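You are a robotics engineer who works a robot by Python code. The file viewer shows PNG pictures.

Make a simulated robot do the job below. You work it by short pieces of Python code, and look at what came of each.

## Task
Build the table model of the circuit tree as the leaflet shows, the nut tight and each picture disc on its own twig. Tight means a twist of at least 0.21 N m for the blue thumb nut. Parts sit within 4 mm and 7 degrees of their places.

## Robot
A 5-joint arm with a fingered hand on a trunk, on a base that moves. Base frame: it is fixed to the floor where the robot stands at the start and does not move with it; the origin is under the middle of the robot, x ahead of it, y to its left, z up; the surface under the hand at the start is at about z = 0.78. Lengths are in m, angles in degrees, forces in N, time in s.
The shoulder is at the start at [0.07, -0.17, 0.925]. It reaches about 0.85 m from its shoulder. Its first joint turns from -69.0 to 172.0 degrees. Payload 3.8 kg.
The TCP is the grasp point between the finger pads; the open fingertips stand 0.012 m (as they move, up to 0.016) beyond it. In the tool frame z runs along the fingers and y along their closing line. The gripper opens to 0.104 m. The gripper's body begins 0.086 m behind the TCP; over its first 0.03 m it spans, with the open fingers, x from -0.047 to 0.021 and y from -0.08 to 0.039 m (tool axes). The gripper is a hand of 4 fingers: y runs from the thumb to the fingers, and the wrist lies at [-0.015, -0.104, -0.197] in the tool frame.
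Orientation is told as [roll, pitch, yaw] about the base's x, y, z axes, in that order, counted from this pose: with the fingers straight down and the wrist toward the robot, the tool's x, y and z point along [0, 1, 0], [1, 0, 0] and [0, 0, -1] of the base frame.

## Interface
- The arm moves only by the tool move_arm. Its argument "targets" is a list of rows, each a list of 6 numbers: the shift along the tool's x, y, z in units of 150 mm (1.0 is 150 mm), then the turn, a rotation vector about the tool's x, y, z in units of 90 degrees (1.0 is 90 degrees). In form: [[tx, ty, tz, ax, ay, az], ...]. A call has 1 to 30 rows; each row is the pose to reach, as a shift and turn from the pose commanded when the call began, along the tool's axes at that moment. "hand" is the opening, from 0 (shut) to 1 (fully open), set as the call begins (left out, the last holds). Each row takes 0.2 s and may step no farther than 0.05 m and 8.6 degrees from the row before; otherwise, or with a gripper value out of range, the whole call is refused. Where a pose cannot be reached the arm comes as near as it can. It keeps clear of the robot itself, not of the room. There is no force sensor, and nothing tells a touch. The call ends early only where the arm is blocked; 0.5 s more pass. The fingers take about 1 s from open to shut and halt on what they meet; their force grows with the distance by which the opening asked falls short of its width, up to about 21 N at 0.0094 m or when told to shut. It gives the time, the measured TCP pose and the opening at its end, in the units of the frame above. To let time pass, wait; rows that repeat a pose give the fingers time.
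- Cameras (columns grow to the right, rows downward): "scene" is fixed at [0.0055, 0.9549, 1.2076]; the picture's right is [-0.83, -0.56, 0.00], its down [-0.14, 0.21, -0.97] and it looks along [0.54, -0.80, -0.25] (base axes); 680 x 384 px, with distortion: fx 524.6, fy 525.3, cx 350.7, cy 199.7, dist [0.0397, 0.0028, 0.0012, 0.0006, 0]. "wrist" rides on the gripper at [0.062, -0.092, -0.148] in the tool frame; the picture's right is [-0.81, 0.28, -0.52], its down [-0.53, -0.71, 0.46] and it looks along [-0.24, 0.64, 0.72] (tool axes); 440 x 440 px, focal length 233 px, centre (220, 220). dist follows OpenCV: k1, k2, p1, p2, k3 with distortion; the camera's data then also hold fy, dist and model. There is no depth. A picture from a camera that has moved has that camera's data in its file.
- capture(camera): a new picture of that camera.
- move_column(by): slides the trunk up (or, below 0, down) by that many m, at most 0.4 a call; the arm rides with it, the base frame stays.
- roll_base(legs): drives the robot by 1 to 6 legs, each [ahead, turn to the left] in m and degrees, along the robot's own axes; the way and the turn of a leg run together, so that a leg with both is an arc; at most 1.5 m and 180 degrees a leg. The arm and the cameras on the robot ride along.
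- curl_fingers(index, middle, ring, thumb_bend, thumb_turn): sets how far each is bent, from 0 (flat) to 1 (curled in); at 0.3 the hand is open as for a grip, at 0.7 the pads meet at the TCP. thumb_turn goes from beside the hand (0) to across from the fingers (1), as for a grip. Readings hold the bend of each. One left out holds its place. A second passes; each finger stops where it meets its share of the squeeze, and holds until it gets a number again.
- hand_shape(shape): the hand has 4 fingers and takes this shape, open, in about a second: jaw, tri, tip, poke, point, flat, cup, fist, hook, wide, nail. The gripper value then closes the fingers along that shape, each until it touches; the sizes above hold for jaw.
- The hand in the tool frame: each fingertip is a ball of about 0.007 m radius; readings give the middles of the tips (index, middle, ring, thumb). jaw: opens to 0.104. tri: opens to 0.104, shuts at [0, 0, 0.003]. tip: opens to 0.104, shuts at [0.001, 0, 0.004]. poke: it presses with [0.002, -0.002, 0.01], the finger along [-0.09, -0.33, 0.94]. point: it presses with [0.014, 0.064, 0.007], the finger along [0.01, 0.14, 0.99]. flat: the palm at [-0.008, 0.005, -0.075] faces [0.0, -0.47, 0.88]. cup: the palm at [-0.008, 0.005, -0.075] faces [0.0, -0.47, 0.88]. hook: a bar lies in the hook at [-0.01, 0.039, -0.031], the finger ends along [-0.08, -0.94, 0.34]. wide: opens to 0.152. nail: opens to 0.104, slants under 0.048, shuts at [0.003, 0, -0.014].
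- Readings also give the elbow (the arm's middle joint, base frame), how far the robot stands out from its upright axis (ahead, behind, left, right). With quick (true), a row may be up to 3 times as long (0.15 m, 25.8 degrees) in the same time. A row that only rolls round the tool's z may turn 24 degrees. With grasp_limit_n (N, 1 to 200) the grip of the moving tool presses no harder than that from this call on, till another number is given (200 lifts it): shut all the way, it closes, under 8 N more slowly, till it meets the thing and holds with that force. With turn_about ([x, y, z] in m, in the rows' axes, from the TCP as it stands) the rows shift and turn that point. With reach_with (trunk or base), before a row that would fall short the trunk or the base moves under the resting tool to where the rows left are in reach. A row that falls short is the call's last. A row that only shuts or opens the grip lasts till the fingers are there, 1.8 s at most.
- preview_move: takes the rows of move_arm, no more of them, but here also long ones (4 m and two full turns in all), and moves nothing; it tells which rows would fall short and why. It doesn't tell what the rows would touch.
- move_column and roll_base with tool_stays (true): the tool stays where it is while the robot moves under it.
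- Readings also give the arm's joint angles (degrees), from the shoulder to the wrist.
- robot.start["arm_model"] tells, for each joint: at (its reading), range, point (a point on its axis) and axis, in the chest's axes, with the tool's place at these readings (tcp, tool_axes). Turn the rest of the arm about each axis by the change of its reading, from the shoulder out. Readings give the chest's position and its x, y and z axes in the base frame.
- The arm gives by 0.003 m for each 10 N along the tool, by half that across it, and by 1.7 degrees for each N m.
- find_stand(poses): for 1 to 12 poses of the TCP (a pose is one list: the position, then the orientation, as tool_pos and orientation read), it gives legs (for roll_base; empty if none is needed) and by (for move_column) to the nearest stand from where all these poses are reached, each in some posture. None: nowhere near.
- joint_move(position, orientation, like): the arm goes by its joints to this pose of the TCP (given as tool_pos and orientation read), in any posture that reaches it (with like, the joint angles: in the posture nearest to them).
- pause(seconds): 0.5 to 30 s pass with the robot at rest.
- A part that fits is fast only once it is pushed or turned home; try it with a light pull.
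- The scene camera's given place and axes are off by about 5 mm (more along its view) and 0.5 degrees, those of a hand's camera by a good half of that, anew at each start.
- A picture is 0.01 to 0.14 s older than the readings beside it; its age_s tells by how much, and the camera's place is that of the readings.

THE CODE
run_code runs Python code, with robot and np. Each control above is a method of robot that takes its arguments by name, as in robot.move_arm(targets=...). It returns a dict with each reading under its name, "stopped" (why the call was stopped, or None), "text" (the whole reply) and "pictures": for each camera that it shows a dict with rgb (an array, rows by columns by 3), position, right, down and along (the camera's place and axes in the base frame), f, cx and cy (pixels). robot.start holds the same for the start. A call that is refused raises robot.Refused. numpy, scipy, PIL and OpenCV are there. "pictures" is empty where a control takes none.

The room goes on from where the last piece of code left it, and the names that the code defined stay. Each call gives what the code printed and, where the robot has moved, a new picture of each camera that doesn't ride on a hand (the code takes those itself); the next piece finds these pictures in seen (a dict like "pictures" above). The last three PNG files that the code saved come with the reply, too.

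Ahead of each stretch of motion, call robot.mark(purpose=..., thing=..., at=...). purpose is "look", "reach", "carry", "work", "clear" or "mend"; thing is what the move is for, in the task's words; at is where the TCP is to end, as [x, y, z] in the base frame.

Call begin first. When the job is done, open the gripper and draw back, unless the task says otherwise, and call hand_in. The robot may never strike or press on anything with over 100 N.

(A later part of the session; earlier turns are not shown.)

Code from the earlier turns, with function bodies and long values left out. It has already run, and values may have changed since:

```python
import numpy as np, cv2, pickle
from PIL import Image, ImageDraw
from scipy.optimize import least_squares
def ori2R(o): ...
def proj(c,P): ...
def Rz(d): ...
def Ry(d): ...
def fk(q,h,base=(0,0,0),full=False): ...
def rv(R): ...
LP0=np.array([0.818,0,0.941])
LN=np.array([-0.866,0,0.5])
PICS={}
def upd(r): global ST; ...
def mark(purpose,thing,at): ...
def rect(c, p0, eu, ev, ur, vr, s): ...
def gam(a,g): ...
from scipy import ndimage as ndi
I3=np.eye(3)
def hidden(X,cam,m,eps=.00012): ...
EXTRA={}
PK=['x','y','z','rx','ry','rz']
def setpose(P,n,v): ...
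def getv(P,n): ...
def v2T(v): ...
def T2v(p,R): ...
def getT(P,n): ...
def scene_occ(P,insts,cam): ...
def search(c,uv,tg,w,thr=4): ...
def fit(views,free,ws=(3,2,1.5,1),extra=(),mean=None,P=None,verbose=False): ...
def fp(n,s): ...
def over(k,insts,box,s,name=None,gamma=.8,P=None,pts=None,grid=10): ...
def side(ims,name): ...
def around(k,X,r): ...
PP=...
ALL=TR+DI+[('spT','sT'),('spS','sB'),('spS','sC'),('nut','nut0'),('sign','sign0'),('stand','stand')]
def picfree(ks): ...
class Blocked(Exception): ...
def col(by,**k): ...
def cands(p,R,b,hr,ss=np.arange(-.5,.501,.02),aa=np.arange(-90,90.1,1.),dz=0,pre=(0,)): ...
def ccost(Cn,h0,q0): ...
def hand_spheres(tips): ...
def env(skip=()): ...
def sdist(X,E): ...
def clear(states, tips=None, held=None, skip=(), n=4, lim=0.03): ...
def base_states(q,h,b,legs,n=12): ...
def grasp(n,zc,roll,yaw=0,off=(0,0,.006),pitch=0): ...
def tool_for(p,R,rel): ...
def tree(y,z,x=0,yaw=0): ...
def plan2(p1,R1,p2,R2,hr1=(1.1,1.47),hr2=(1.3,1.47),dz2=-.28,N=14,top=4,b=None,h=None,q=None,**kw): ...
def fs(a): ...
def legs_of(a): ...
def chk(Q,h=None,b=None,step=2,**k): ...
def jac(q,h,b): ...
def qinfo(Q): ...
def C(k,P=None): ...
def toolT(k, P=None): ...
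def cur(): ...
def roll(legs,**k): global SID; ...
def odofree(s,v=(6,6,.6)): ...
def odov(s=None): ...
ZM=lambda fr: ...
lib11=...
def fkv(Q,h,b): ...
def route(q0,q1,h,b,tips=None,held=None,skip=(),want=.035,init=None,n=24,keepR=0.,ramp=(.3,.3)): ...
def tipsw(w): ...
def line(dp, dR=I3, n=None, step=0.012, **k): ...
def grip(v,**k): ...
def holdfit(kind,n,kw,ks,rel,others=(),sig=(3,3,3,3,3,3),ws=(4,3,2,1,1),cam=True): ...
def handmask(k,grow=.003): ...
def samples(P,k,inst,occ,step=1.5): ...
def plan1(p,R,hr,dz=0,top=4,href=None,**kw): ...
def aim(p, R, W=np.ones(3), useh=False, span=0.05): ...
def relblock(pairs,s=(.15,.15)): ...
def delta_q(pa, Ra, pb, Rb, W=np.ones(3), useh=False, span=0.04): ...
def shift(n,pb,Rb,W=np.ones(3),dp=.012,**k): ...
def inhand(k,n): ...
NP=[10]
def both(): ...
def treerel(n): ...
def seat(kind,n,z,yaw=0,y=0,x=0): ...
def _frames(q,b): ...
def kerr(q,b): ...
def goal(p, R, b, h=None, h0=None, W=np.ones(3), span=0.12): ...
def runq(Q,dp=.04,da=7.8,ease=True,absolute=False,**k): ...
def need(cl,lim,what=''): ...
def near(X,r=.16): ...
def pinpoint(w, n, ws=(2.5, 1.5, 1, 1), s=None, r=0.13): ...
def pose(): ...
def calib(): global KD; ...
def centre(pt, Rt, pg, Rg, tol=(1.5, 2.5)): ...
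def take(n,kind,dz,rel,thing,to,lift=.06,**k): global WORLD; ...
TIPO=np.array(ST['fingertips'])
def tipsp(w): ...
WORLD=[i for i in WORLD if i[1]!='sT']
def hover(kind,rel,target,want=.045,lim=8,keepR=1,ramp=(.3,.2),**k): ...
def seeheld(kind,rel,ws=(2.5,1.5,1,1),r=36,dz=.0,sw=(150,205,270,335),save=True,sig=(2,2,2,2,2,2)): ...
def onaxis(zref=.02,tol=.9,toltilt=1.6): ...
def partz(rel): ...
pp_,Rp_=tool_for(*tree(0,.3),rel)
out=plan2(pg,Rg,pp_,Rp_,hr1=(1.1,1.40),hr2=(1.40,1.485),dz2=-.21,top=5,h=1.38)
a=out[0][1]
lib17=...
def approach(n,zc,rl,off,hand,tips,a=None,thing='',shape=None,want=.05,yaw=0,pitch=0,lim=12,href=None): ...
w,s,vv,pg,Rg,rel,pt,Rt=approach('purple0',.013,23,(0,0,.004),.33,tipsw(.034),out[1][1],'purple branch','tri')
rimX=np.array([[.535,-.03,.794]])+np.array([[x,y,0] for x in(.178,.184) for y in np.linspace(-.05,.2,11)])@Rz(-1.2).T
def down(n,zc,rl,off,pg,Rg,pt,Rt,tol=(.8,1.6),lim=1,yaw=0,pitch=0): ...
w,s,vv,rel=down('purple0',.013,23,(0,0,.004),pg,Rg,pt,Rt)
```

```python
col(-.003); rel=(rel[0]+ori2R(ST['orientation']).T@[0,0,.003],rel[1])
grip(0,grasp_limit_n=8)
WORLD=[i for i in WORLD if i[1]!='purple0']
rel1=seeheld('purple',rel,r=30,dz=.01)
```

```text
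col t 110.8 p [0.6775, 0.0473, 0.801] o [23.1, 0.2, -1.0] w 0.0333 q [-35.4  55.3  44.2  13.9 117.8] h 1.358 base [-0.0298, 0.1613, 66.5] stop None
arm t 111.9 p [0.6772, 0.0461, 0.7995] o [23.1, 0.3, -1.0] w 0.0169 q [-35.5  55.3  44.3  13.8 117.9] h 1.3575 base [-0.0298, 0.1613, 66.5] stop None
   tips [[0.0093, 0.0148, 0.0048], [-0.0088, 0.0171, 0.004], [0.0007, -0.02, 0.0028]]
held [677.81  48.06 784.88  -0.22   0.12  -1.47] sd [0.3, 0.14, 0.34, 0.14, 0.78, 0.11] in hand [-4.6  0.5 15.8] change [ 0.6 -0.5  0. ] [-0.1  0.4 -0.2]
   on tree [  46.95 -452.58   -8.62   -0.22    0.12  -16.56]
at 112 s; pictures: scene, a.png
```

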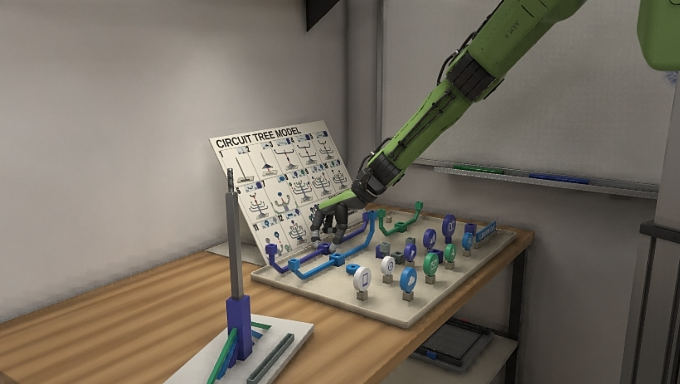

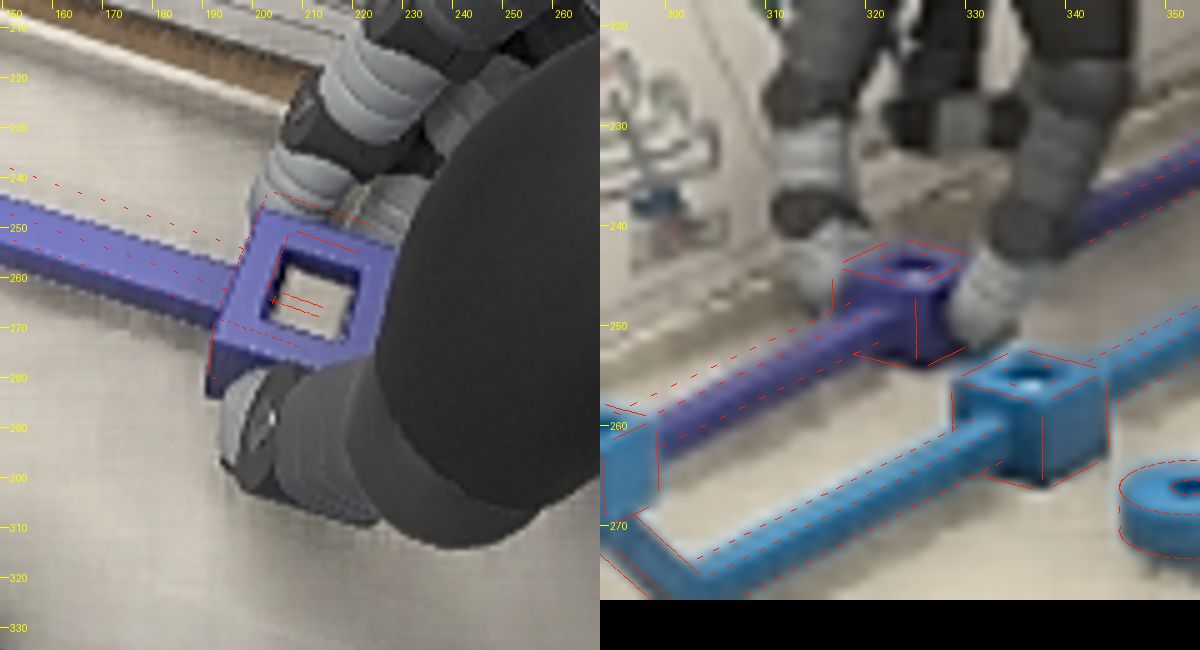

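```python
lib18 = r'''
def score(views,n,w=1.5):
    tot=0
    for k,insts in views.items():
        c=C(k); occ=scene_occ(PP,insts,c['position']); it=[i for i in insts if i[1]==n][0]; ii,tt,uv,tg=samples(PP,k,it,occ)
        if len(ii)<4: continue
        m,nn,ok,wt=search(PICS[k],uv,tg,w); tot+=(ok*np.sqrt(wt)*np.exp(-(np.linalg.norm(m-uv,axis=1)/.5)**2)).mean()
    return tot/len(views)
def robust(kind,n,kw,ks,rel,others=(),spread=(2,2,1.5,2,2,3),tries=10,seed=0,good=.62,sig=(2,2,2,2,2,2)):
    pf=picfree([kw]); others=list(others)
    if others: fit({kw:others+[(kind,n,1)]} if n+'.x' in PP and False else {kw:others},pf,ws=(1.5,1),mean={k:0 for k in pf})
    p,R=toolT(kw); v0=T2v(p+R@rel[0],R@rel[1]); views={kw:[(kind,n)]+[o+(1,) for o in others]}
    if ks: views[ks]=views[kw]
    rng=np.random.default_rng(seed); best=(-1,None)
    for i in range(tries):
        setpose(PP,n,v0+(rng.normal(size=6)*spread if i else 0)); sg=fit(views,fp(n,np.array(sig)*2),ws=(5,3,2,1) if i else (2.5,1.5,1,1),mean={n+'.'+a:x for a,x in zip(PK,v0)}); sc=score(views,n)
        if sc>best[0]: best=(sc,getv(PP,n))
        if best[0]>good: break
    setpose(PP,n,best[1]); sg=fit(views,fp(n,sig),ws=(1,1),mean={n+'.'+a:x for a,x in zip(PK,(v0+best[1])/2)}); r2=inhand(kw,n)
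    print(n,getv(PP,n).round(1),'score %.2f tries %d'%(best[0],i+1),'sd',[round(float(sg[k]),1) for k in fp(n,sig)],'change in hand',((r2[0]-rel[0])*1000).round(1),np.degrees(rv(rel[1].T@r2[1])).round(1))
    return r2
def seeheld(kind,rel,r=36,dz=.0,sw=(150,205,270,335),save=True,pics=None,rad=.2,**k):
    w,s=pics or both(); vv=near(pose()[0],rad); r2=robust(kind,'held',w,s,rel,vv,**k); X=getT(PP,'held')[0]
    if X[1]>.27: print('   on tree',treerel('held'))
    vv=[(kind,'held')]+vv; rr=np.broadcast_to(r,2)
    if save: side([over(w,vv,sw,max(2,600//(sw[2]-sw[0]))),over(s,vv,around(s,X+[0,0,dz],r),max(2,min(324//rr[1],450//rr[0])))],'a.png')
    return r2
def last(): return 'W%d'%NP[0],'S%d'%NP[0]
'''
open('lib18.py','w').write(lib18); exec(lib18)
rel1=seeheld('purple',rel,r=(75,45),dz=.02,sw=(0,160,300,360),pics=last())
```

```text
held [674.6  48.4 786.2   1.5  -1.6   1.6] score 0.50 tries 10 sd [0.3, 0.1, 0.3, 0.1, 0.5, 0.1] change in hand [ 1.4 -3.8 -1.1] [ 1.6 -1.2  2.9]
at 112 s; pictures: a.png
```

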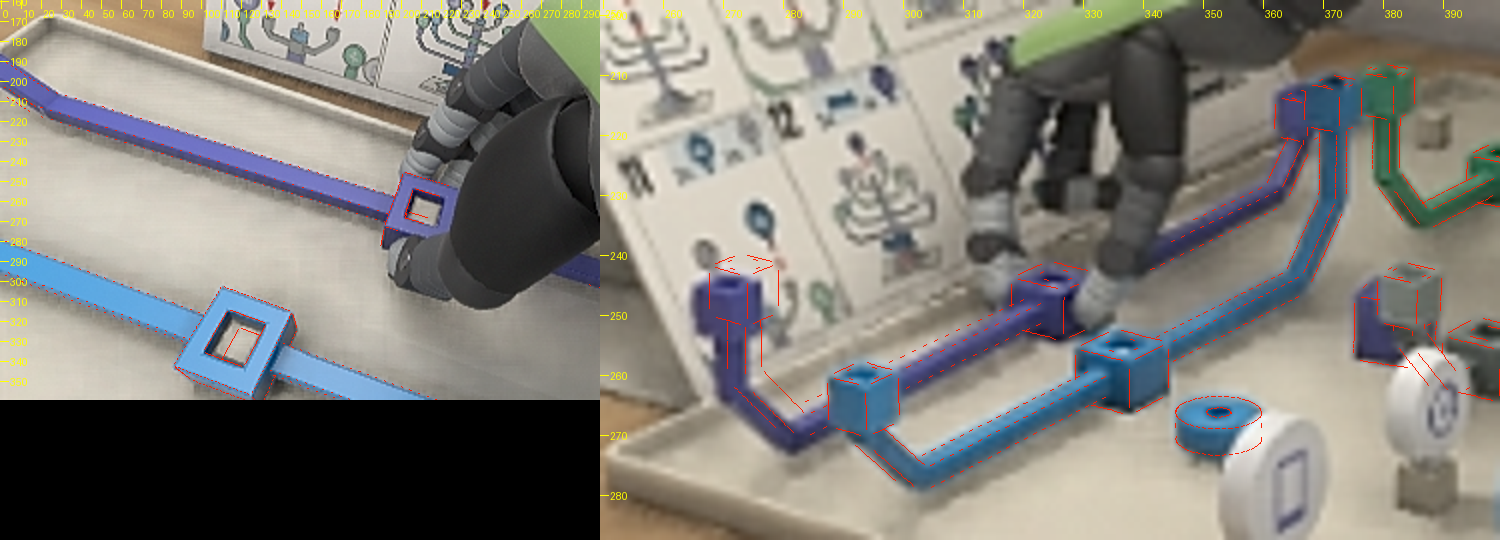

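```python
lib19 = r'''
def cmask(k,kind):
    a=cv2.GaussianBlur(PICS[k]['rgb'].astype(np.float32),(0,0),.5); r,g,b=a[...,0],a[...,1],a[...,2]; s=a.sum(2)+30
    if kind in('purple','spT','spS','root','d_play','d_chart','d_book'): m=((b-g)/s>.055)&(r>g-.04*s)
    elif kind in('blue','nut','sign','d_cloud','d_search'): m=((b-r)/s>.1)&((g-r)/s>.05)&(b>g)
    elif kind in('green','d_mail','d_person'): m=((g-r)/s>.07)&(g>b)
    else: return None
    return ndi.gaussian_filter(ndi.distance_transform_edt(~m)-np.minimum(ndi.distance_transform_edt(m),3),.6)
def spine(kind):
    g=lambda k:PP[k]/1000; X=[]
    for s_,n in((1,'L'),(-1,'R')):
        y1,y2,zt=g(kind+n+'.y1'),g(kind+n+'.y2'),g(kind+n+'.z'); V=np.array([[0,s_*.016,.01],[0,s_*y1,.01],[0,s_*y2,.01+y2-y1],[0,s_*y2,zt-.005]])
        for a,b,m in zip(V[:-1],V[1:],(10,5,6)): X+=[a+(b-a)*t for t in np.linspace(0,1,m)]
    return np.array(X)
def spinefit(kind,views,v0,sig):
    X=spine(kind); data=[]
    for k in views:
        D=cmask(k,kind); c=C(k); p,R=v2T(v0); W=p+X@R.T; uv=proj(c,W); H,Wd=D.shape; ok=(uv[:,0]>6)&(uv[:,1]>6)&(uv[:,0]<Wd-7)&(uv[:,1]<H-7)&((W-c['position'])@c['along']>.03)
        u=np.clip(np.round(uv).astype(int),0,[Wd-1,H-1]); ok&=cv2.dilate(PICS[k]['mask'],np.ones((9,9),np.uint8))[u[:,1],u[:,0]]==0
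        S=PICS[k]['sph']; Dr=W-c['position']; Ln=np.linalg.norm(Dr,axis=1); Dr/=Ln[:,None]; o=S[:,:3]-c['position']; t=Dr@o.T; ok&=~(((o*o).sum(1)-t*t<(S[:,3]+.003)**2)&(t<Ln[:,None])).any(1)
        ok&=~hidden(W,c['position'],scene_occ(PP,[i for i in views[k] if len(i)>2],c['position'])); data.append((c,D,X[ok]))
    def f(v):
        p,R=v2T(v); r=[(v-v0)/sig]
        for c,D,Y in data:
            if len(Y): uv=proj(c,p+Y@R.T); r.append(ndi.map_coordinates(D,[uv[:,1],uv[:,0]],order=1,mode='nearest')+3)
        return np.concatenate(r)
    return least_squares(f,v0,diff_step=None,x_scale=1,loss='soft_l1',f_scale=3,max_nfev=60).x
_robust0=robust
def robust(kind,n,kw,ks,rel,others=(),**k):
    if kind in('purple','blue','green'):
        p,R=toolT(kw); v0=T2v(p+R@rel[0],R@rel[1]); it=[(kind,n)]+[o+(1,) for o in others]; v=spinefit(kind,{x:it for x in(kw,ks) if x},v0,np.array([2,2,2,3,3,3.])); a,A=v2T(v)
        r2=_robust0(kind,n,kw,ks,(R.T@(a-p),R.T@A),others,spread=(.7,.7,.7,.3,1,.3),tries=4,**k); print('   in all',((r2[0]-rel[0])*1000).round(1),np.degrees(rv(rel[1].T@r2[1])).round(1)); return r2
    return _robust0(kind,n,kw,ks,rel,others,**k)
'''
open('lib19.py','w').write(lib19); exec(lib19)
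rel1=seeheld('purple',rel,save=False,pics=last())
mark('carry','purple branch',tool_for(*tree(0,.0915),rel1)[0])
col(1.475-cur()[1]); print(ST['fingertips'])
rel1=seeheld('purple',rel1,r=(75,45),dz=.02,sw=(0,160,300,360))
```

```text
held [675.4  48.2 784.   -0.    0.2   0.9] score 0.75 tries 1 sd [0.2, 0.1, 0.2, 0.1, 0.4, 0.1] change in hand [ 0.2 -1.4 -0.2] [-0.7 -1.6 -0.6]
   in all [ 0.4 -3.   0.9] [0.1 0.5 2.1]
col t 113.8 p [0.6739, 0.0468, 0.9156] o [23.1, 0.8, -0.9] w 0.0175 q [-36.1  55.3  45.   13.6 118.4] h 1.474 base [-0.0298, 0.1613, 66.5] stop None
[[0.0091, 0.0142, 0.0036], [-0.0083, 0.016, 0.0041], [-0.0255, -0.0053, -0.0655], [0.0006, -0.0187, 0.0029]]
held [673.4  47.6 899.    1.2   0.1   0.6] score 0.71 tries 1 sd [0.2, 0.1, 0.2, 0.1, 0.4, 0.1] change in hand [-1.1  1.6  1.6] [ 0.1 -2.1 -0.1]
   in all [-0.3  0.9  1.3] [ 1.1 -0.6 -0.4]
at 114 s; pictures: scene, a.png
```

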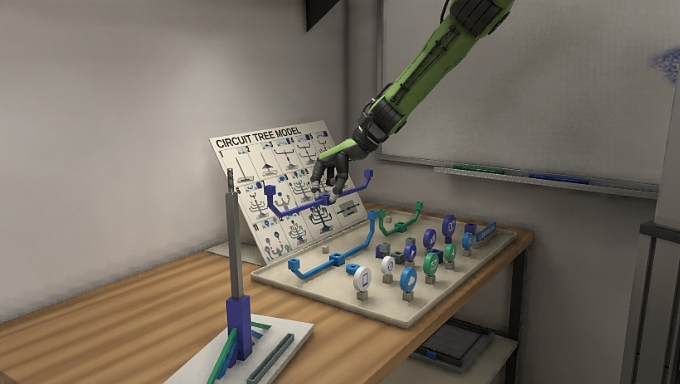

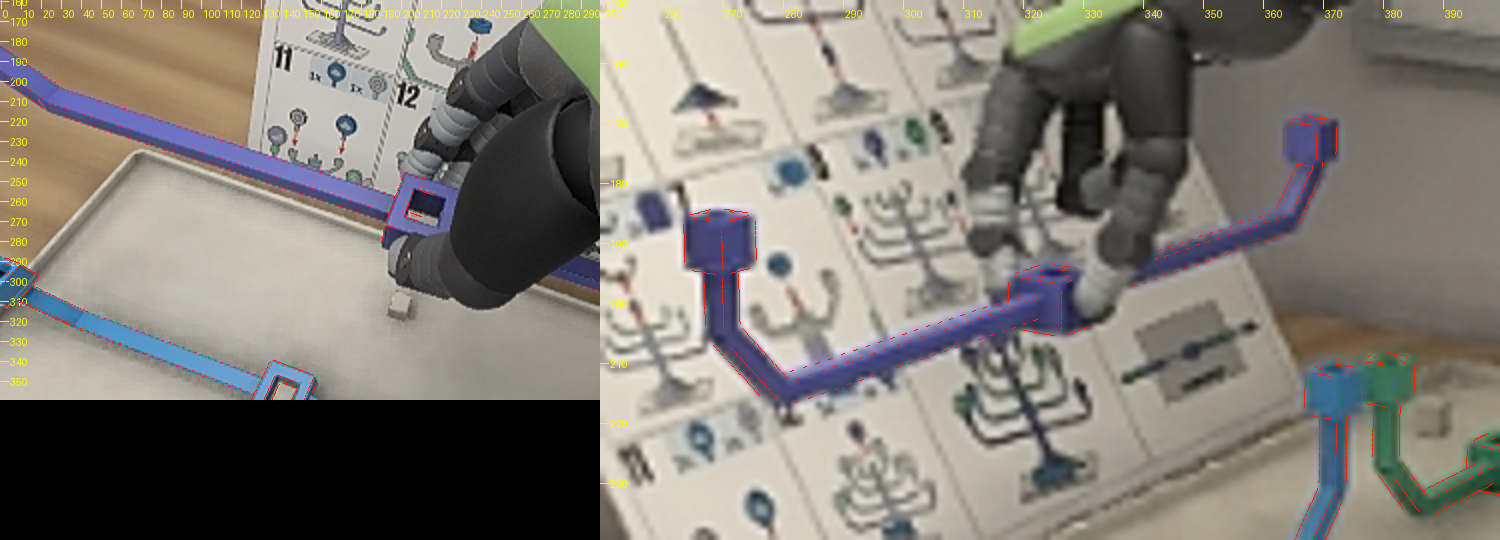

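```python
lib20 = r'''
def carry_first(kind,rel,target,dz,want=.05,pick=0,lim=12,**kw):
    # swing to the placing posture, then drive the part over its place
    calib(); q,h,b=cur(); held=(kind,)+rel; pp_,Rp_=tool_for(*target,rel)
    cn=plan1(pp_,Rp_,(h-.011,h+.01),dz=dz,**{'ss':np.arange(-.45,.3,.005),'aa':np.arange(-60,40,.5),**kw}); a=cn[pick]
    qp,_,m,er=goal(pp_,Rp_,a[3:6],h); print('goal',qp.round(1),er.round(2))
    Q=route(q,qp,h,b,held=held,want=want,keepR=2); need(chk(Q,held=held,lim=.06),lim,qinfo(Q)); need(clear(base_states(qp,h,b,legs_of(a)),held=held,lim=.06),lim,'base')
    runq(Q,absolute=True); roll(legs_of(a))
'''
open('lib20.py','w').write(lib20); exec(lib20)
carry_first('purple',rel1,tree(0,.30),-.21)
rel2=seeheld('purple',rel1,r=(90,50),dz=.0,sw=(0,160,300,360))
```

```text
3.1 leg 0/0.00/-22 at (-0.03 0.16 45) h1.48 q[20, 3, 100, -79, 39]
3.2 leg 0/-0.03/-20 at (-0.05 0.13 47) h1.48 q[24, 5, 94, -76, 41]
3.3 leg 0/-0.08/-17 at (-0.07 0.09 50) h1.47 q[30, 6, 85, -74, 42]
3.4 leg 0/-0.11/-15 at (-0.09 0.07 52) h1.48 q[34, 8, 78, -70, 44]
goal [ 20.4   3.4 101.3 -80.1  39. ] 0.01
margin [30.0, 10.0, 28.0, 35.0, 36.0] jump 4.1 [('held-stand', 12.6, '16/30'), ('held-sTT', 23.9, '16/30'), ('held-leaflet', 43.9, '6/30'), ('held-phone0', 48.5, '15/30')]
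base [('held-stand', 23.7, '11/11'), ('middle-stand', 30.6, '10/11'), ('thumb-stand', 34.7, '11/11'), ('index-stand', 37.2, '11/11')]
Traceback (most recent call last):
  File "code57", line 12, in <module>
    carry_first('purple',rel1,tree(0,.30),-.21)
    ~~~~~~~~~~~^^^^^^^^^^^^^^^^^^^^^^^^^^^^^^^^
Blocked: preview: would fall short: row 26, 27, 28 (row 26: the arm would meet the robot's body; short by 0.012 m and 2.0 degrees; another posture of the arm reaches the last pose; with reach_with the robot looks for a place from which the rows are in reach)
fingertips at the last pose, as now bent (base frame): [[0.314, 0.675, 1.114], [0.324, 0.664, 1.105], [0.337, 0.614, 1.159], [0.292, 0.648, 1.11]]
at 114 s; pictures: scene
```

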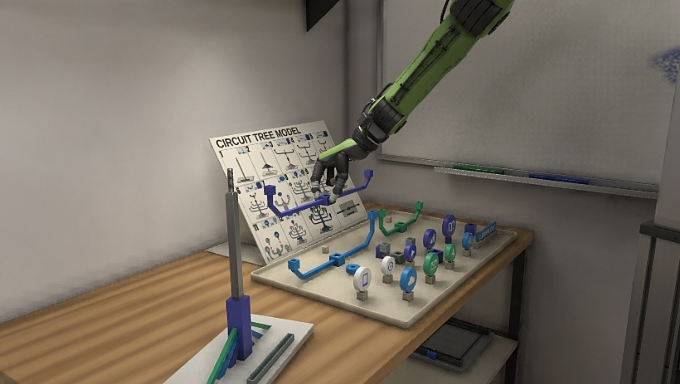

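```python
lib11=lib11.replace("for _ in range(13): sel","nk=30 if held[0] in('purple','blue','green') else 14\n        for _ in range(nk-1): sel").replace("np.full(14,.002)","np.full(nk,.005 if nk>14 else .002)")
lib11=lib11.replace("np.maximum(0,mreq-mg).ravel()]","np.maximum(0,mreq-mg).ravel(),np.maximum(0,np.minimum(np.clip((30-Q[:,0])*.3,-25,3),np.minimum(q0[1],q1[1])+0*Q[:,0]+5*np.sin(np.pi*t[:,0]))-Q[:,1])]")
lib11=lib11.replace("for x0 in ([np.zeros(15)] if init is None else init):","if init is None: init=[np.zeros(15)]\n    if len(init[0])==5: init=[np.r_[(v-lin[1])*1.1,(v-lin[1])*1.2,(v-lin[1])*1.1] for v in init]\n    for x0 in init:")
exec(lib11)
def viaq(q0,q1,h,b,u=.5,dz=0,d=(0,0,0)):
    p0,p1=fk(q0,h,b)[0],fk(q1,h,b)[0]; pt=p0+(p1-p0)*u+d; pt[2]=max(p0[2],p1[2])+dz; qr=q0+(q1-q0)*u; q=qr.copy()
    for _ in range(30):
        p,J=jac(q,h,b); dd=qr-q; dd=dd+J.T@np.linalg.solve(J@J.T+1e-9*I3,pt-p-J@dd); q=q+dd*min(.7,6/(np.abs(dd).max()+1e-9))
    return q
def carry_first(kind,rel,target,dz,want=.05,pick=None,lim=18,go=True,**kw):
    calib(); q,h,b=cur(); held=(kind,)+rel; pp_,Rp_=tool_for(*target,rel)
    cn=plan1(pp_,Rp_,(h-.011,h+.01),dz=dz,top=7,**{'ss':np.arange(-.45,.3,.005),'aa':np.arange(-60,40,.5),**kw}); a=cn[pick] if pick is not None else cn[np.argmin(np.abs(cn[:,7]-42))]
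    qp,_,m,er=goal(pp_,Rp_,a[3:6],h); print('goal',qp.round(1),er.round(2),legs_of(a))
    Q=route(q,qp,h,b,held=held,want=want,keepR=2,n=32,init=[viaq(q,qp,h,b,.45,.02)]); print(np.c_[np.array(Q),fkv(Q,h,b)[0]*1000][9::10].round())
    need(chk(Q,held=held,lim=.06,step=1),lim,qinfo(Q)); need(clear(base_states(qp,h,b,legs_of(a),20),held=held,lim=.06),lim,'base')
    if go: runq(Q,absolute=True); roll(legs_of(a))
    return Q,a
Q,a=carry_first('purple',rel1,tree(0,.30),-.21,go=False)
```

```text
3.1 leg 0/0.00/-22 at (-0.03 0.16 45) h1.48 q[20, 3, 100, -79, 39]
3.2 leg 0/-0.03/-20 at (-0.05 0.13 47) h1.48 q[24, 5, 94, -76, 41]
3.3 leg 0/-0.08/-17 at (-0.07 0.09 50) h1.47 q[30, 6, 85, -74, 42]
3.4 leg 0/-0.11/-15 at (-0.09 0.07 52) h1.48 q[34, 8, 78, -70, 44]
3.4 leg 0/-0.14/-12 at (-0.10 0.04 54) h1.47 q[39, 9, 69, -67, 45]
3.5 leg 0/-0.17/-10 at (-0.11 0.01 56) h1.47 q[43, 11, 61, -64, 46]
goal [ 42.9  10.7  60.8 -63.2  46.1] 0.05 [(np.float64(-0.17499999999999977), np.float64(-10.0))]
[[ -44.   62.   75.   -0.  111.  607.  186.  943.]
 [ -43.   69.  106.  -20.  106.  504.  333. 1017.]
 [ -32.   65.  123.  -40.   98.  464.  419. 1103.]
 [ -11.   48.  120.  -56.   85.  516.  479. 1148.]
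 [  16.   25.   97.  -64.   67.  543.  590. 1123.]
 [  43.   11.   61.  -63.   46.  510.  727. 1112.]]
margin [21.0, 34.0, 20.0, 50.0, 55.0] jump 3.8 [('held-stand', 52.3, '32/60'), ('middle-stand', 54.4, '31/60'), ('held-blue0', 54.9, '1/60'), ('index-stand', 59.5, '29/60')]
base [('held-stand', 23.3, '18/19'), ('middle-stand', 31.1, '19/19'), ('thumb-stand', 34.9, '19/19'), ('index-stand', 37.1, '19/19')]
at 114 s; pictures: none, as the robot has not moved
```

```python
runq(Q,absolute=True); roll(legs_of(a))
rel2=seeheld('purple',rel1,r=(100,60),dz=.0,sw=(0,160,300,360))
```

```text
arm t 118.9 p [0.5139, 0.7306, 1.1101] o [21.9, 0.7, 23.7] w 0.0161 q [ 43.7  10.6  58.6 -61.9  45.8] h 1.4752 base [-0.0298, 0.1613, 66.5] stop None
roll t 121.0 p [0.5224, 0.4731, 1.1101] o [21.9, 0.7, 13.3] w 0.0162 q [ 43.5  10.7  58.9 -61.9  46.1] h 1.4756 base [-0.1104, 0.013, 56.1] stop None
held [ 519.9  473.5 1094.4   -1.4    0.3   16.3] score 0.62 tries 1 sd [0.1, 0.1, 0.1, 0.0, 0.2, 0.0] change in hand [ 0.2 -0.9 -0.8] [0.2 0.4 0.2]
   in all [-0.3 -1.6 -3.1] [-1.5  0.2  1.4]
   on tree [  5.28  -0.66 300.93  -1.42   0.35   1.2 ]
at 121 s; pictures: scene, a.png
```

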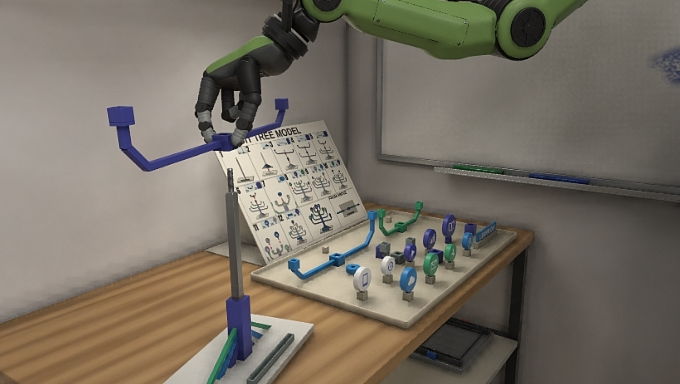

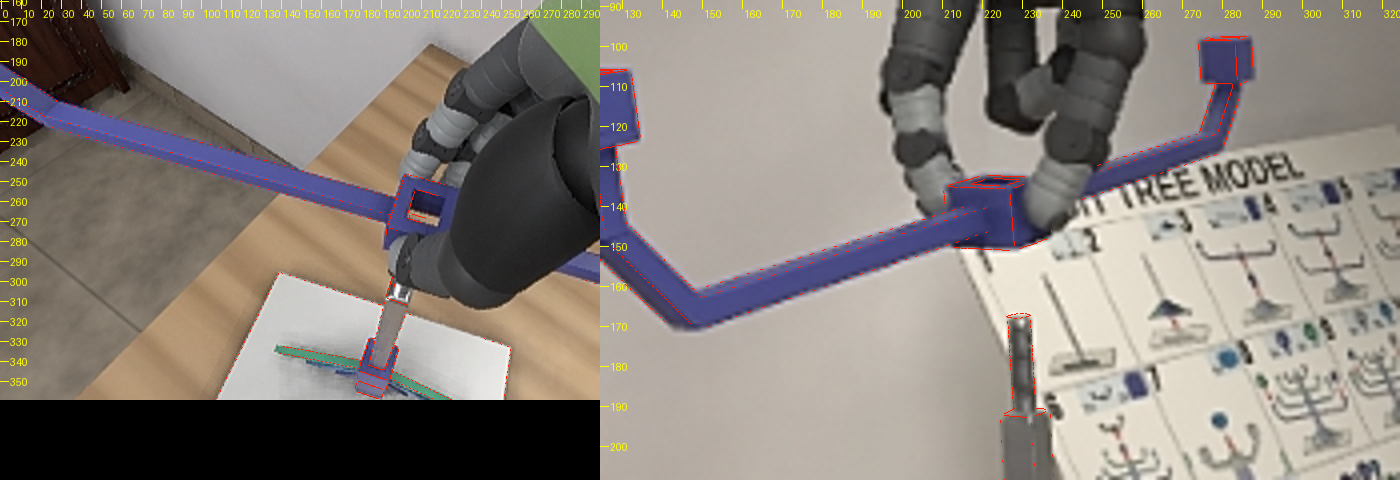

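```python
onaxis(.01)
col(.248-partz(rel2))
rel3=seeheld('purple',rel2,r=(40,30),dz=.0,sw=(170,225,250,310)); print(ST['fingertips'])
```

```text
shift [-5.3 -1.   0. ] [ 1.5  0.  -1.2] left [0.11 0.14 0.15] margin 34
arm t 121.6 p [0.5167, 0.4723, 1.1092] o [23.5, 0.7, 12.2] w 0.0162 q [ 41.8  10.5  61.7 -62.3  48.1] h 1.4769 base [-0.1104, 0.013, 56.1] stop None
col t 122.8 p [0.5173, 0.4711, 1.0584] o [23.5, 0.7, 12.2] w 0.0162 q [ 41.7  10.6  62.  -62.6  48.1] h 1.4241 base [-0.1103, 0.013, 56.1] stop None
held [ 514.5  472.7 1042.3   -0.2    1.2   15.2] score 0.64 tries 1 sd [0.1, 0.1, 0.1, 0.0, 0.2, 0.0] change in hand [0.5 0.7 1.1] [ 0.   0.7 -0.2]
   in all [0.4 0.6 1.4] [-0.2  0.8  0. ]
   on tree [ -0.19  -0.05 248.78  -0.17   1.15   0.07]
[[0.0087, 0.0141, 0.0057], [-0.0083, 0.016, 0.0041], [-0.0249, -0.0045, -0.0656], [0.0006, -0.0187, 0.0029]]
at 123 s; pictures: scene, a.png
```

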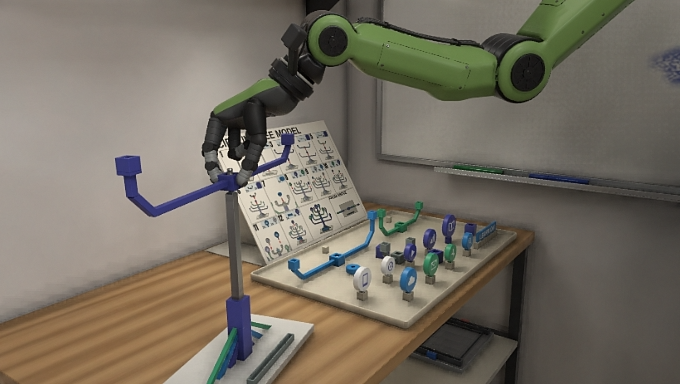

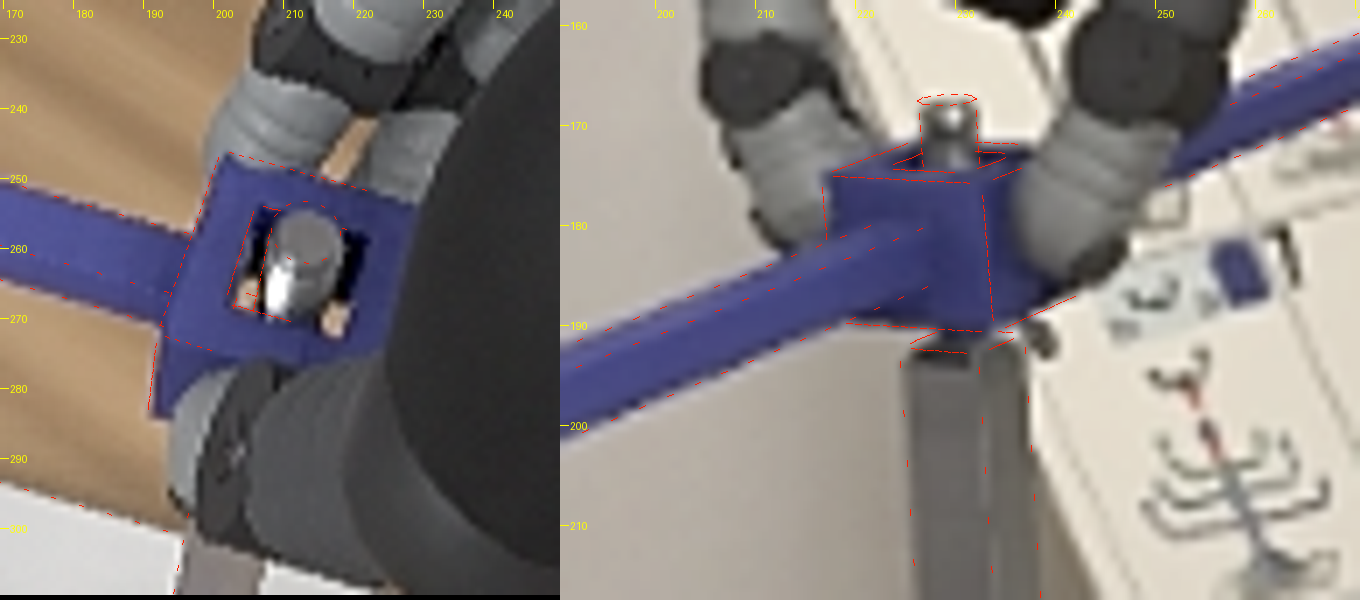

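```python
def slide(kind,rel,zseat,first=.022,r=(90,55)):
    z0=treerel('held')[2]/1000; col(-first); rel2=seeheld(kind,rel,r=(40,30),sw=(170,225,250,310)); tr=treerel('held')
    if abs(tr[2]/1000-(z0-first))>.003 or np.abs(tr[3:]).max()>3: raise Blocked('the part does not follow')
    q,h,b=cur(); d=tr[2]/1000-zseat; need(clear([(q,h-x,b) for x in np.linspace(0,d,12)],lim=.05,n=5),.5)
    col(-d); return seeheld(kind,rel2,r=r,sw=(0,160,300,360))
rel4=slide('purple',rel3,.0917)
```

```text
col t 123.5 p [0.5179, 0.4721, 1.0354] o [23.4, 0.9, 12.2] w 0.0162 q [ 41.7  10.6  62.1 -62.7  48.1] h 1.4 base [-0.1104, 0.013, 56.1] stop None
held [ 513.   473.1 1021.6   -0.2    1.8   15. ] score 0.53 tries 4 sd [0.1, 0.2, 0.1, 0.0, 0.2, 0.0] change in hand [ 1.3 -1.6 -0.3] [ 0.2  0.6 -0.3]
   in all [ 1.7 -1.3 -1.6] [-0.1  0.6 -0.1]
   on tree [ -1.54   0.77 228.12  -0.23   1.75  -0.05]
 [('thumb-stand', 1.8, '0/11'), ('middle-sTT', 4.0, '11/11'), ('index-stand', 5.7, '0/11'), ('thumb-sTT', 6.4, '11/11'), ('middle-stand', 6.8, '0/11')]
col t 125.8 p [0.5173, 0.472, 0.9007] o [23.7, 0.4, 12.3] w 0.0178 q [ 41.6  10.6  62.1 -62.1  48.1] h 1.2673 base [-0.1104, 0.013, 56.1] stop None
held [513.6 474.1 885.   -0.1   0.4  15.4] score 0.62 tries 4 sd [0.1, 0.1, 0.2, 0.1, 0.2, 0.0] change in hand [-0.8  0.4  0.7] [ 0. -1. -0.]
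   in all [-0.8  0.5  0.7] [ 0.  -1.   0.2]
   on tree [-0.7   1.55 91.5  -0.05  0.36  0.27]
at 126 s; pictures: scene, a.png
```

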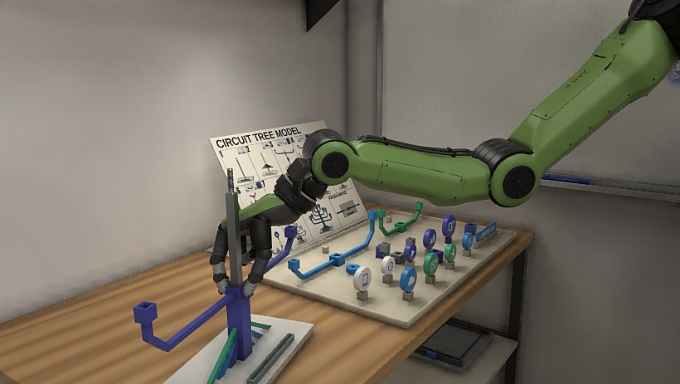

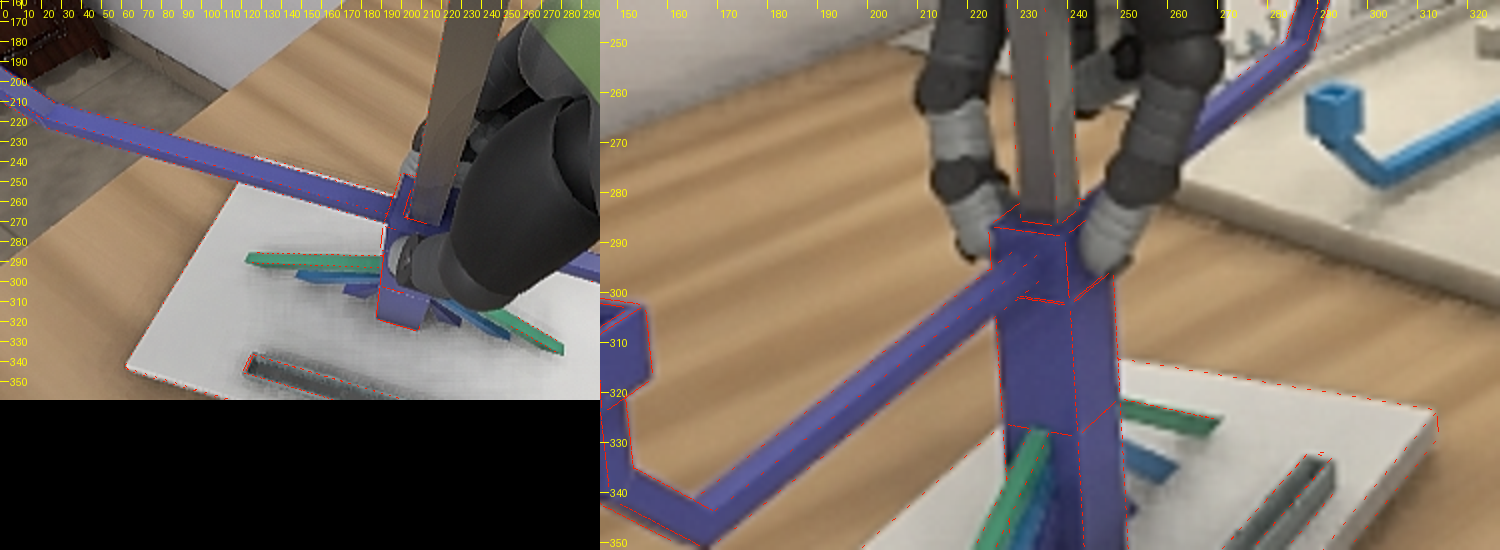

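```python
mark('clear','purple branch',pose()[0]+[0,0,.2])
grip(.42); seat('purple','purpleT',.0912)
for n in('sA','sB','sC'):
    kind='sp_'+n; PP[kind+'.h']=25.; EXTRA[kind]=(lambda kk:(lambda m,P,cam:(m.tube((0,0),P['a']/1000,P['b']/1000,0,P[kk+'.h']/1000),m)[1]))(kind)
    oth=[i+(1,) for i in ALL if i[1] not in(n,'stand')]
    ks={'sA':['S0','W0','W1','W4','W7','W9'],'sB':['S0','W4'],'sC':['S0','S10']}[n]
    best=[]
    for y0 in([PP[n+'.rz']] if n!='sC' else [-35,-20,-5,10,25,40]):
        v0=getv(PP,n); PP[n+'.rz']=y0; vw={k:[(kind,n)]+oth for k in ks}; sg=fit(vw,{**fp(n,[3,3,0,0,0,8]),kind+'.h':3},ws=(1.5,1,1)); best.append((score(vw,n),getv(PP,n),PP[kind+'.h'],sg[kind+'.h'])); setpose(PP,n,v0); PP[kind+'.h']=25.
    best.sort(key=lambda t:-t[0]); print(n,[(round(b_[0],2),b_[1].round(1),round(b_[2],1),round(b_[3],1)) for b_ in best[:3]]); setpose(PP,n,best[0][1])
n_=Rz(PP['leaf.rz'])@Ry(PP['leaf.ry'])@LN; eu=Rz(PP['leaf.rz'])@[0,-1,0]
im=Image.fromarray(gam(rect(C('W2'),LP0+LN*PP['leaf.d']/1000,eu,np.cross(n_,eu)*np.sign(np.cross(n_,eu)[2]),(.025,.075),(-.165,-.09),9),.6))
side([im,over('S0',[('spS','sC')],(455,215,490,245),18)],'a.png')
```

```text
arm t 127.3 p [0.5167, 0.4718, 0.9004] o [23.7, 0.4, 12.3] w 0.0434 q [ 41.5  10.6  62.  -62.   48.1] h 1.2673 base [-0.1103, 0.013, 56.1] stop None
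   tips [[0.0094, 0.029, 0.0041], [-0.0094, 0.0287, 0.0041], [-0.0004, -0.0295, 0.0025]]
sA [(np.float64(0.76), array([554.8,  -1.7, 783.9,   0. ,   0. ,  11.2]), 24.8, np.float64(0.1))]
sB [(np.float64(0.79), array([443.5, -36.1, 783.9,   0. ,   0. , -13.1]), 24.9, np.float64(0.4))]
sC [(np.float64(0.58), array([ 449.6, -256.3,  783.9,    0. ,    0. ,    6.1]), 24.9, np.float64(1.0)), (np.float64(0.57), array([ 449.6, -256.2,  783.9,    0. ,    0. ,    8. ]), 24.9, np.float64(1.0)), (np.float64(0.53), array([ 449.9, -256.4,  783.9,    0. ,    0. ,   31.5]), 25.7, np.float64(1.1))]
at 127 s; pictures: scene, a.png
```

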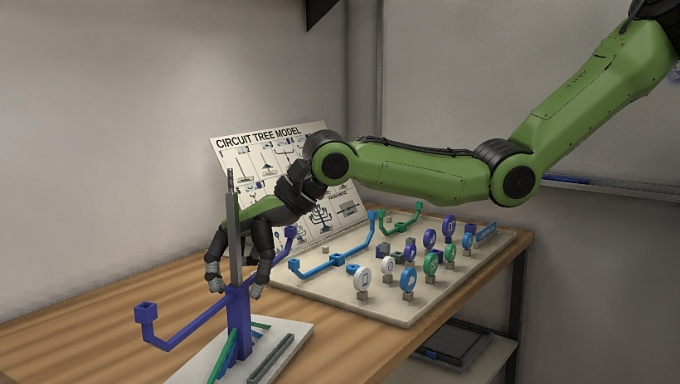

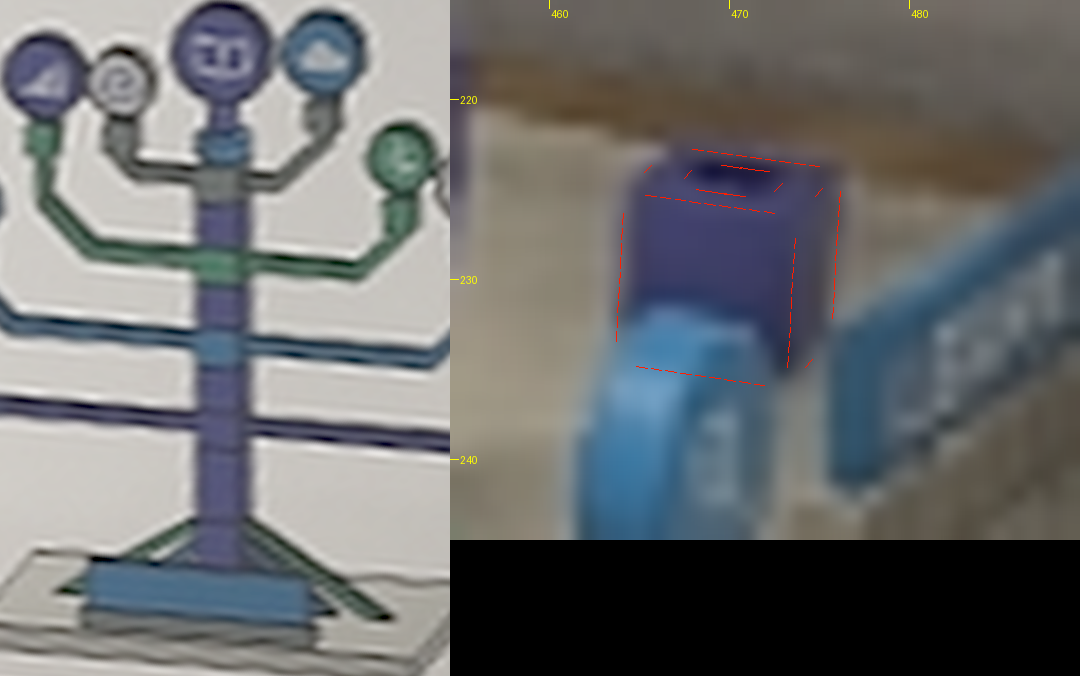

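```python
def handclear(p,R,tips,skip=(),lift=.06,n=3,held=None):
    HS,L=hand_spheres(tips); E=env(skip); best={}
    for d in np.linspace(0,lift,7):
        D=sdist(p+[0,0,d]+HS[:,:3]@R.T,E)-HS[:,3:]
        for i,j in zip(*np.nonzero(D<.03)):
            k=L[i]+'-'+E[j][0]
            if E[j][0] in('tray','table') and D[i,j]>.002: continue
            best[k]=min(best.get(k,1),D[i,j])
    return [(k,round(float(x)*1000,1)) for k,x in sorted(best.items(),key=lambda t:t[1])][:n]
TIPO[1]=[-.009,-.004,-.05]
for n in('sA','sB','sC'):
    for yaw in(0,90,-90):
        for rl in((22,) if n!='sC' else (22,10,0)):
            pg,Rg,rel=grasp(n,.016,rl,yaw=yaw,off=(.0005,0,.004)); print(n,yaw,rl,handclear(pg,Rg,tipsp(.036),skip=(n,)))
```

```text
sA 0 22 [('palm-blue0', -4.6), ('ring-blue0', -3.3), ('thumb-gray0', 0.1)]
sA 90 22 [('thumb-blue0', 7.6), ('palm-blue0', 10.5), ('wrist-blue0', 18.4)]
sA -90 22 [('ring-gray0', 1.0), ('thumb-gray0', 6.4), ('middle-gray0', 12.5)]
sB 0 22 [('thumb-person0', -9.7), ('middle-chart0', -9.0), ('index-chart0', -7.6)]
sB 90 22 [('index-play0', -2.5), ('thumb-chart0', 2.0), ('ring-chart0', 2.4)]
sB -90 22 [('ring-person0', -8.2), ('middle-person0', 2.9), ('index-search0', 14.4)]
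sC 0 22 [('wrist-ledge', -42.7), ('palm-ledge', -24.8), ('wrist-wall', -6.8)]
sC 0 10 [('wrist-ledge', -15.3), ('palm-ledge', -3.2), ('thumb-sign0', 5.5)]
sC 0 0 [('thumb-sign0', 5.2), ('wrist-ledge', 9.0), ('palm-ledge', 16.4)]
sC 90 22 [('wrist-ledge', -24.1), ('palm-ledge', -2.5), ('wrist-wall', -0.5)]
sC 90 10 [('wrist-ledge', -24.0), ('palm-ledge', -5.0), ('wrist-wall', -4.8)]
sC 90 0 [('wrist-ledge', -25.9), ('wrist-wall', -8.5), ('palm-ledge', -7.2)]
sC -90 22 [('ring-sign0', 1.7), ('index-rim', 18.9), ('index-ledge', 18.9)]
sC -90 10 [('ring-sign0', 9.1), ('index-rim', 19.3), ('index-ledge', 19.4)]
sC -90 0 [('thumb-book0', 15.3), ('ring-sign0', 16.2), ('index-rim', 19.3)]
at 127 s; pictures: none, as the robot has not moved
```

```python
import itertools
for n,rls in(('sA',(21,)),('sB',(21,10,0)),('sC',(21,0))):
  for rl in rls:
    for y0 in(0,90,-90):
        res=[]
        for dy,pi in itertools.product((-10,-5,0,5,10),(-12,-6,0,6,12)):
            pg,Rg,rel=grasp(n,.0165,rl,yaw=y0+dy,pitch=pi,off=(.0005,0,.004)); c=handclear(pg,Rg,tipsp(.034),skip=(n,),n=2,lift=.04); res.append((min(c[0][1],8)-.08*abs(dy)-.06*abs(pi),dy,pi,c))
        res.sort(key=lambda t:-t[0]); _,dy,pi,c=res[0]
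        if c[0][1]>1:
            pg,Rg,rel=grasp(n,.0165,rl,yaw=y0+dy,pitch=pi,off=(.0005,0,.004)); Cn=cands(pg,Rg,cur()[2],(.6,1.42),pre=(0,-60,-30,30,60)); cc=ccost(Cn,1.38,cur()[0]) if len(Cn) else None
            print(n,rl,y0,dy,pi,c,'' if cc is None else (round(cc.min(),1),fs(Cn[cc.argmin()])))
```

```text
sA 21 0 5 -12 [('thumb-gray0', 2.0), ('ring-blue0', 6.4)] (np.float64(1.9), 'leg 0/0.00/2 at (-0.11 0.01 58) h1.37 q[-24, 48, 61, 6, 85]')
sA 21 90 0 0 [('thumb-blue0', 8.7), ('palm-blue0', 11.3)] (np.float64(19.2), 'leg 0/0.00/24 at (-0.11 0.01 80) h1.12 q[-64, 81, 22, 98, 74]')
sA 21 -90 -10 0 [('ring-gray0', 7.4), ('thumb-gray0', 9.7)] (np.float64(2.8), 'leg 0/0.00/6 at (-0.11 0.01 62) h1.38 q[2, 37, 61, -86, 149]')
sB 21 90 5 6 [('thumb-chart0', 1.2), ('index-play0', 1.5)] (np.float64(12.8), 'leg -30/0.02/68 at (-0.10 0.03 94) h1.32 q[-64, 48, 36, 67, 71]')
sB 21 -90 10 12 [('ring-person0', 3.2), ('middle-person0', 9.7)] (np.float64(2.9), 'leg 0/0.00/-5 at (-0.11 0.01 51) h1.39 q[-11, 29, 88, -89, 156]')
sB 10 90 5 0 [('ring-chart0', 8.0), ('index-play0', 8.3)] (np.float64(5.2), 'leg 0/0.00/34 at (-0.11 0.01 90) h1.37 q[-55, 46, 37, 57, 58]')
sB 10 -90 10 12 [('ring-person0', 7.7), ('index-h_chart', 14.5)] (np.float64(2.7), 'leg 0/0.00/-13 at (-0.11 0.01 43) h1.38 q[1, 24, 82, -94, 138]')
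sB 0 90 0 0 [('index-play0', 9.8), ('ring-chart0', 10.2)] (np.float64(3.4), 'leg 0/0.00/23 at (-0.11 0.01 79) h1.41 q[-52, 49, 56, 33, 51]')
sB 0 -90 10 0 [('ring-person0', 7.8), ('index-chart0', 9.3)] (np.float64(2.6), 'leg 0/0.00/-6 at (-0.11 0.01 50) h1.40 q[6, 26, 66, -100, 134]')
sC 21 90 10 12 [('middle-book0', 8.1), ('ring-book0', 10.3)] (np.float64(37.3), 'leg -30/0.16/-59 at (0.04 0.00 -33) h1.27 q[47, -19, 32, -110, -112]')
sC 21 -90 10 0 [('ring-sign0', 7.0), ('palm-ledge', 11.7)] (np.float64(4.9), 'leg 0/0.02/0 at (-0.10 0.03 56) h1.42 q[-43, 44, 75, -52, 163]')
sC 0 0 0 6 [('thumb-sign0', 9.0), ('wrist-ledge', 11.5)] (np.float64(3.2), 'leg 0/0.06/-4 at (-0.08 0.06 52) h1.42 q[-48, 51, 60, 1, 88]')
sC 0 90 5 12 [('wrist-ledge', 7.7), ('ring-book0', 15.2)] 
sC 0 -90 0 0 [('thumb-book0', 15.7), ('ring-sign0', 16.5)] (np.float64(2.4), 'leg 0/0.00/-24 at (-0.11 0.01 32) h1.38 q[0, 34, 72, -88, 111]')
at 127 s; pictures: none, as the robot has not moved
```

```python
PP['sA.rz']-=90; OFFP=(.0005,0,.004)
for dy in(-4,-7,-10):
    pg,Rg,rel=grasp('sA',.0165,21,yaw=dy,off=OFFP); print(dy,handclear(pg,Rg,tipsp(.035),skip=('sA',),n=4))
pg,Rg,rel=grasp('sA',.0165,21,yaw=-7,off=OFFP); pp_,Rp_=tool_for(*tree(0,.3),rel)
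out=plan2(pg,Rg,pp_,Rp_,hr1=(1.3,1.40),hr2=(1.44,1.485),dz2=-.19,top=3,h=1.39)
col(1.475-cur()[1])
w,s,vv,pg,Rg,rel,pt,Rt=approach('sA',.0165,21,OFFP,.34,tipsp(.035),out[0][1],'short spacer','tip',yaw=-7)
over(w,vv,(100,170,300,370),4,'a.png')
```

```text
-4 [('ring-gray0', 3.9), ('thumb-gray0', 7.6), ('middle-gray0', 11.8), ('ring-chart0', 25.4)]
-7 [('ring-gray0', 5.6), ('thumb-gray0', 8.4), ('middle-gray0', 10.8), ('index-gray0', 25.2)]
-10 [('ring-gray0', 7.4), ('thumb-gray0', 9.6), ('middle-gray0', 9.9), ('index-gray0', 22.9)]
5.8 leg 0/0.00/7 at (-0.11 0.01 63) h1.39 q[0, 37, 60, -82, 149] -> leg 0/0.02/-1 at (-0.10 0.03 62) h1.44 q[35, 19, 80, -77, 56]
5.9 leg 0/0.04/4 at (-0.09 0.05 60) h1.39 q[-5, 37, 68, -84, 149] -> leg 0/0.00/1 at (-0.09 0.05 61) h1.44 q[33, 18, 85, -80, 56]
6.1 leg 0/0.08/2 at (-0.07 0.08 58) h1.39 q[-10, 37, 72, -83, 151] -> leg 0/0.00/1 at (-0.07 0.08 59) h1.44 q[28, 17, 95, -84, 55]
col t 130.2 p [0.5173, 0.4717, 1.1052] o [23.7, 0.5, 12.3] w 0.0435 q [ 41.5  10.6  62.  -62.   48.1] h 1.4737 base [-0.1103, 0.0131, 56.1] stop None
base [('middle-stand', 30.9, '2/11'), ('thumb-stand', 34.0, '0/11'), ('ring-stand', 41.2, '5/11'), ('index-stand', 41.3, '1/11')]
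roll t 131.8 p [0.4577, 0.5445, 1.1078] o [23.6, 0.4, 19.1] w 0.0435 q [ 41.6  10.6  62.  -62.1  48.1] h 1.4737 base [-0.1098, 0.0094, 63.5] stop None
goal [  0.4  36.7  60.2 -82.3 148.9] 1.388 margin 23 tilt left 0.01 way down 0.085
open [('index-stand', 23.8, '5/10')]
margin [66.0, 34.0, 53.0, 33.0, 23.0] jump 3.9 [('index-blue0', 44.9, '30/30'), ('index-purpleT', 47.9, '15/30'), ('index-stand', 49.1, '5/30')]
arm t 139.1 p [0.5538, -0.0025, 0.8881] o [20.9, 0.1, -86.0] w 0.0368 q [  0.5  36.6  59.9 -81.9 148.6] h 1.4737 base [-0.1098, 0.0094, 63.5] stop None
sA [554.8  -2.  783.9   0.    0.  -79. ] pic [-1.25  0.28  0.16 -0.01 -0.05 -0.05]
to go [  0.6   1.8 -84.4] [-0.1  0.  -0.1] width 0.0368
at 139 s; pictures: scene, a.png
```

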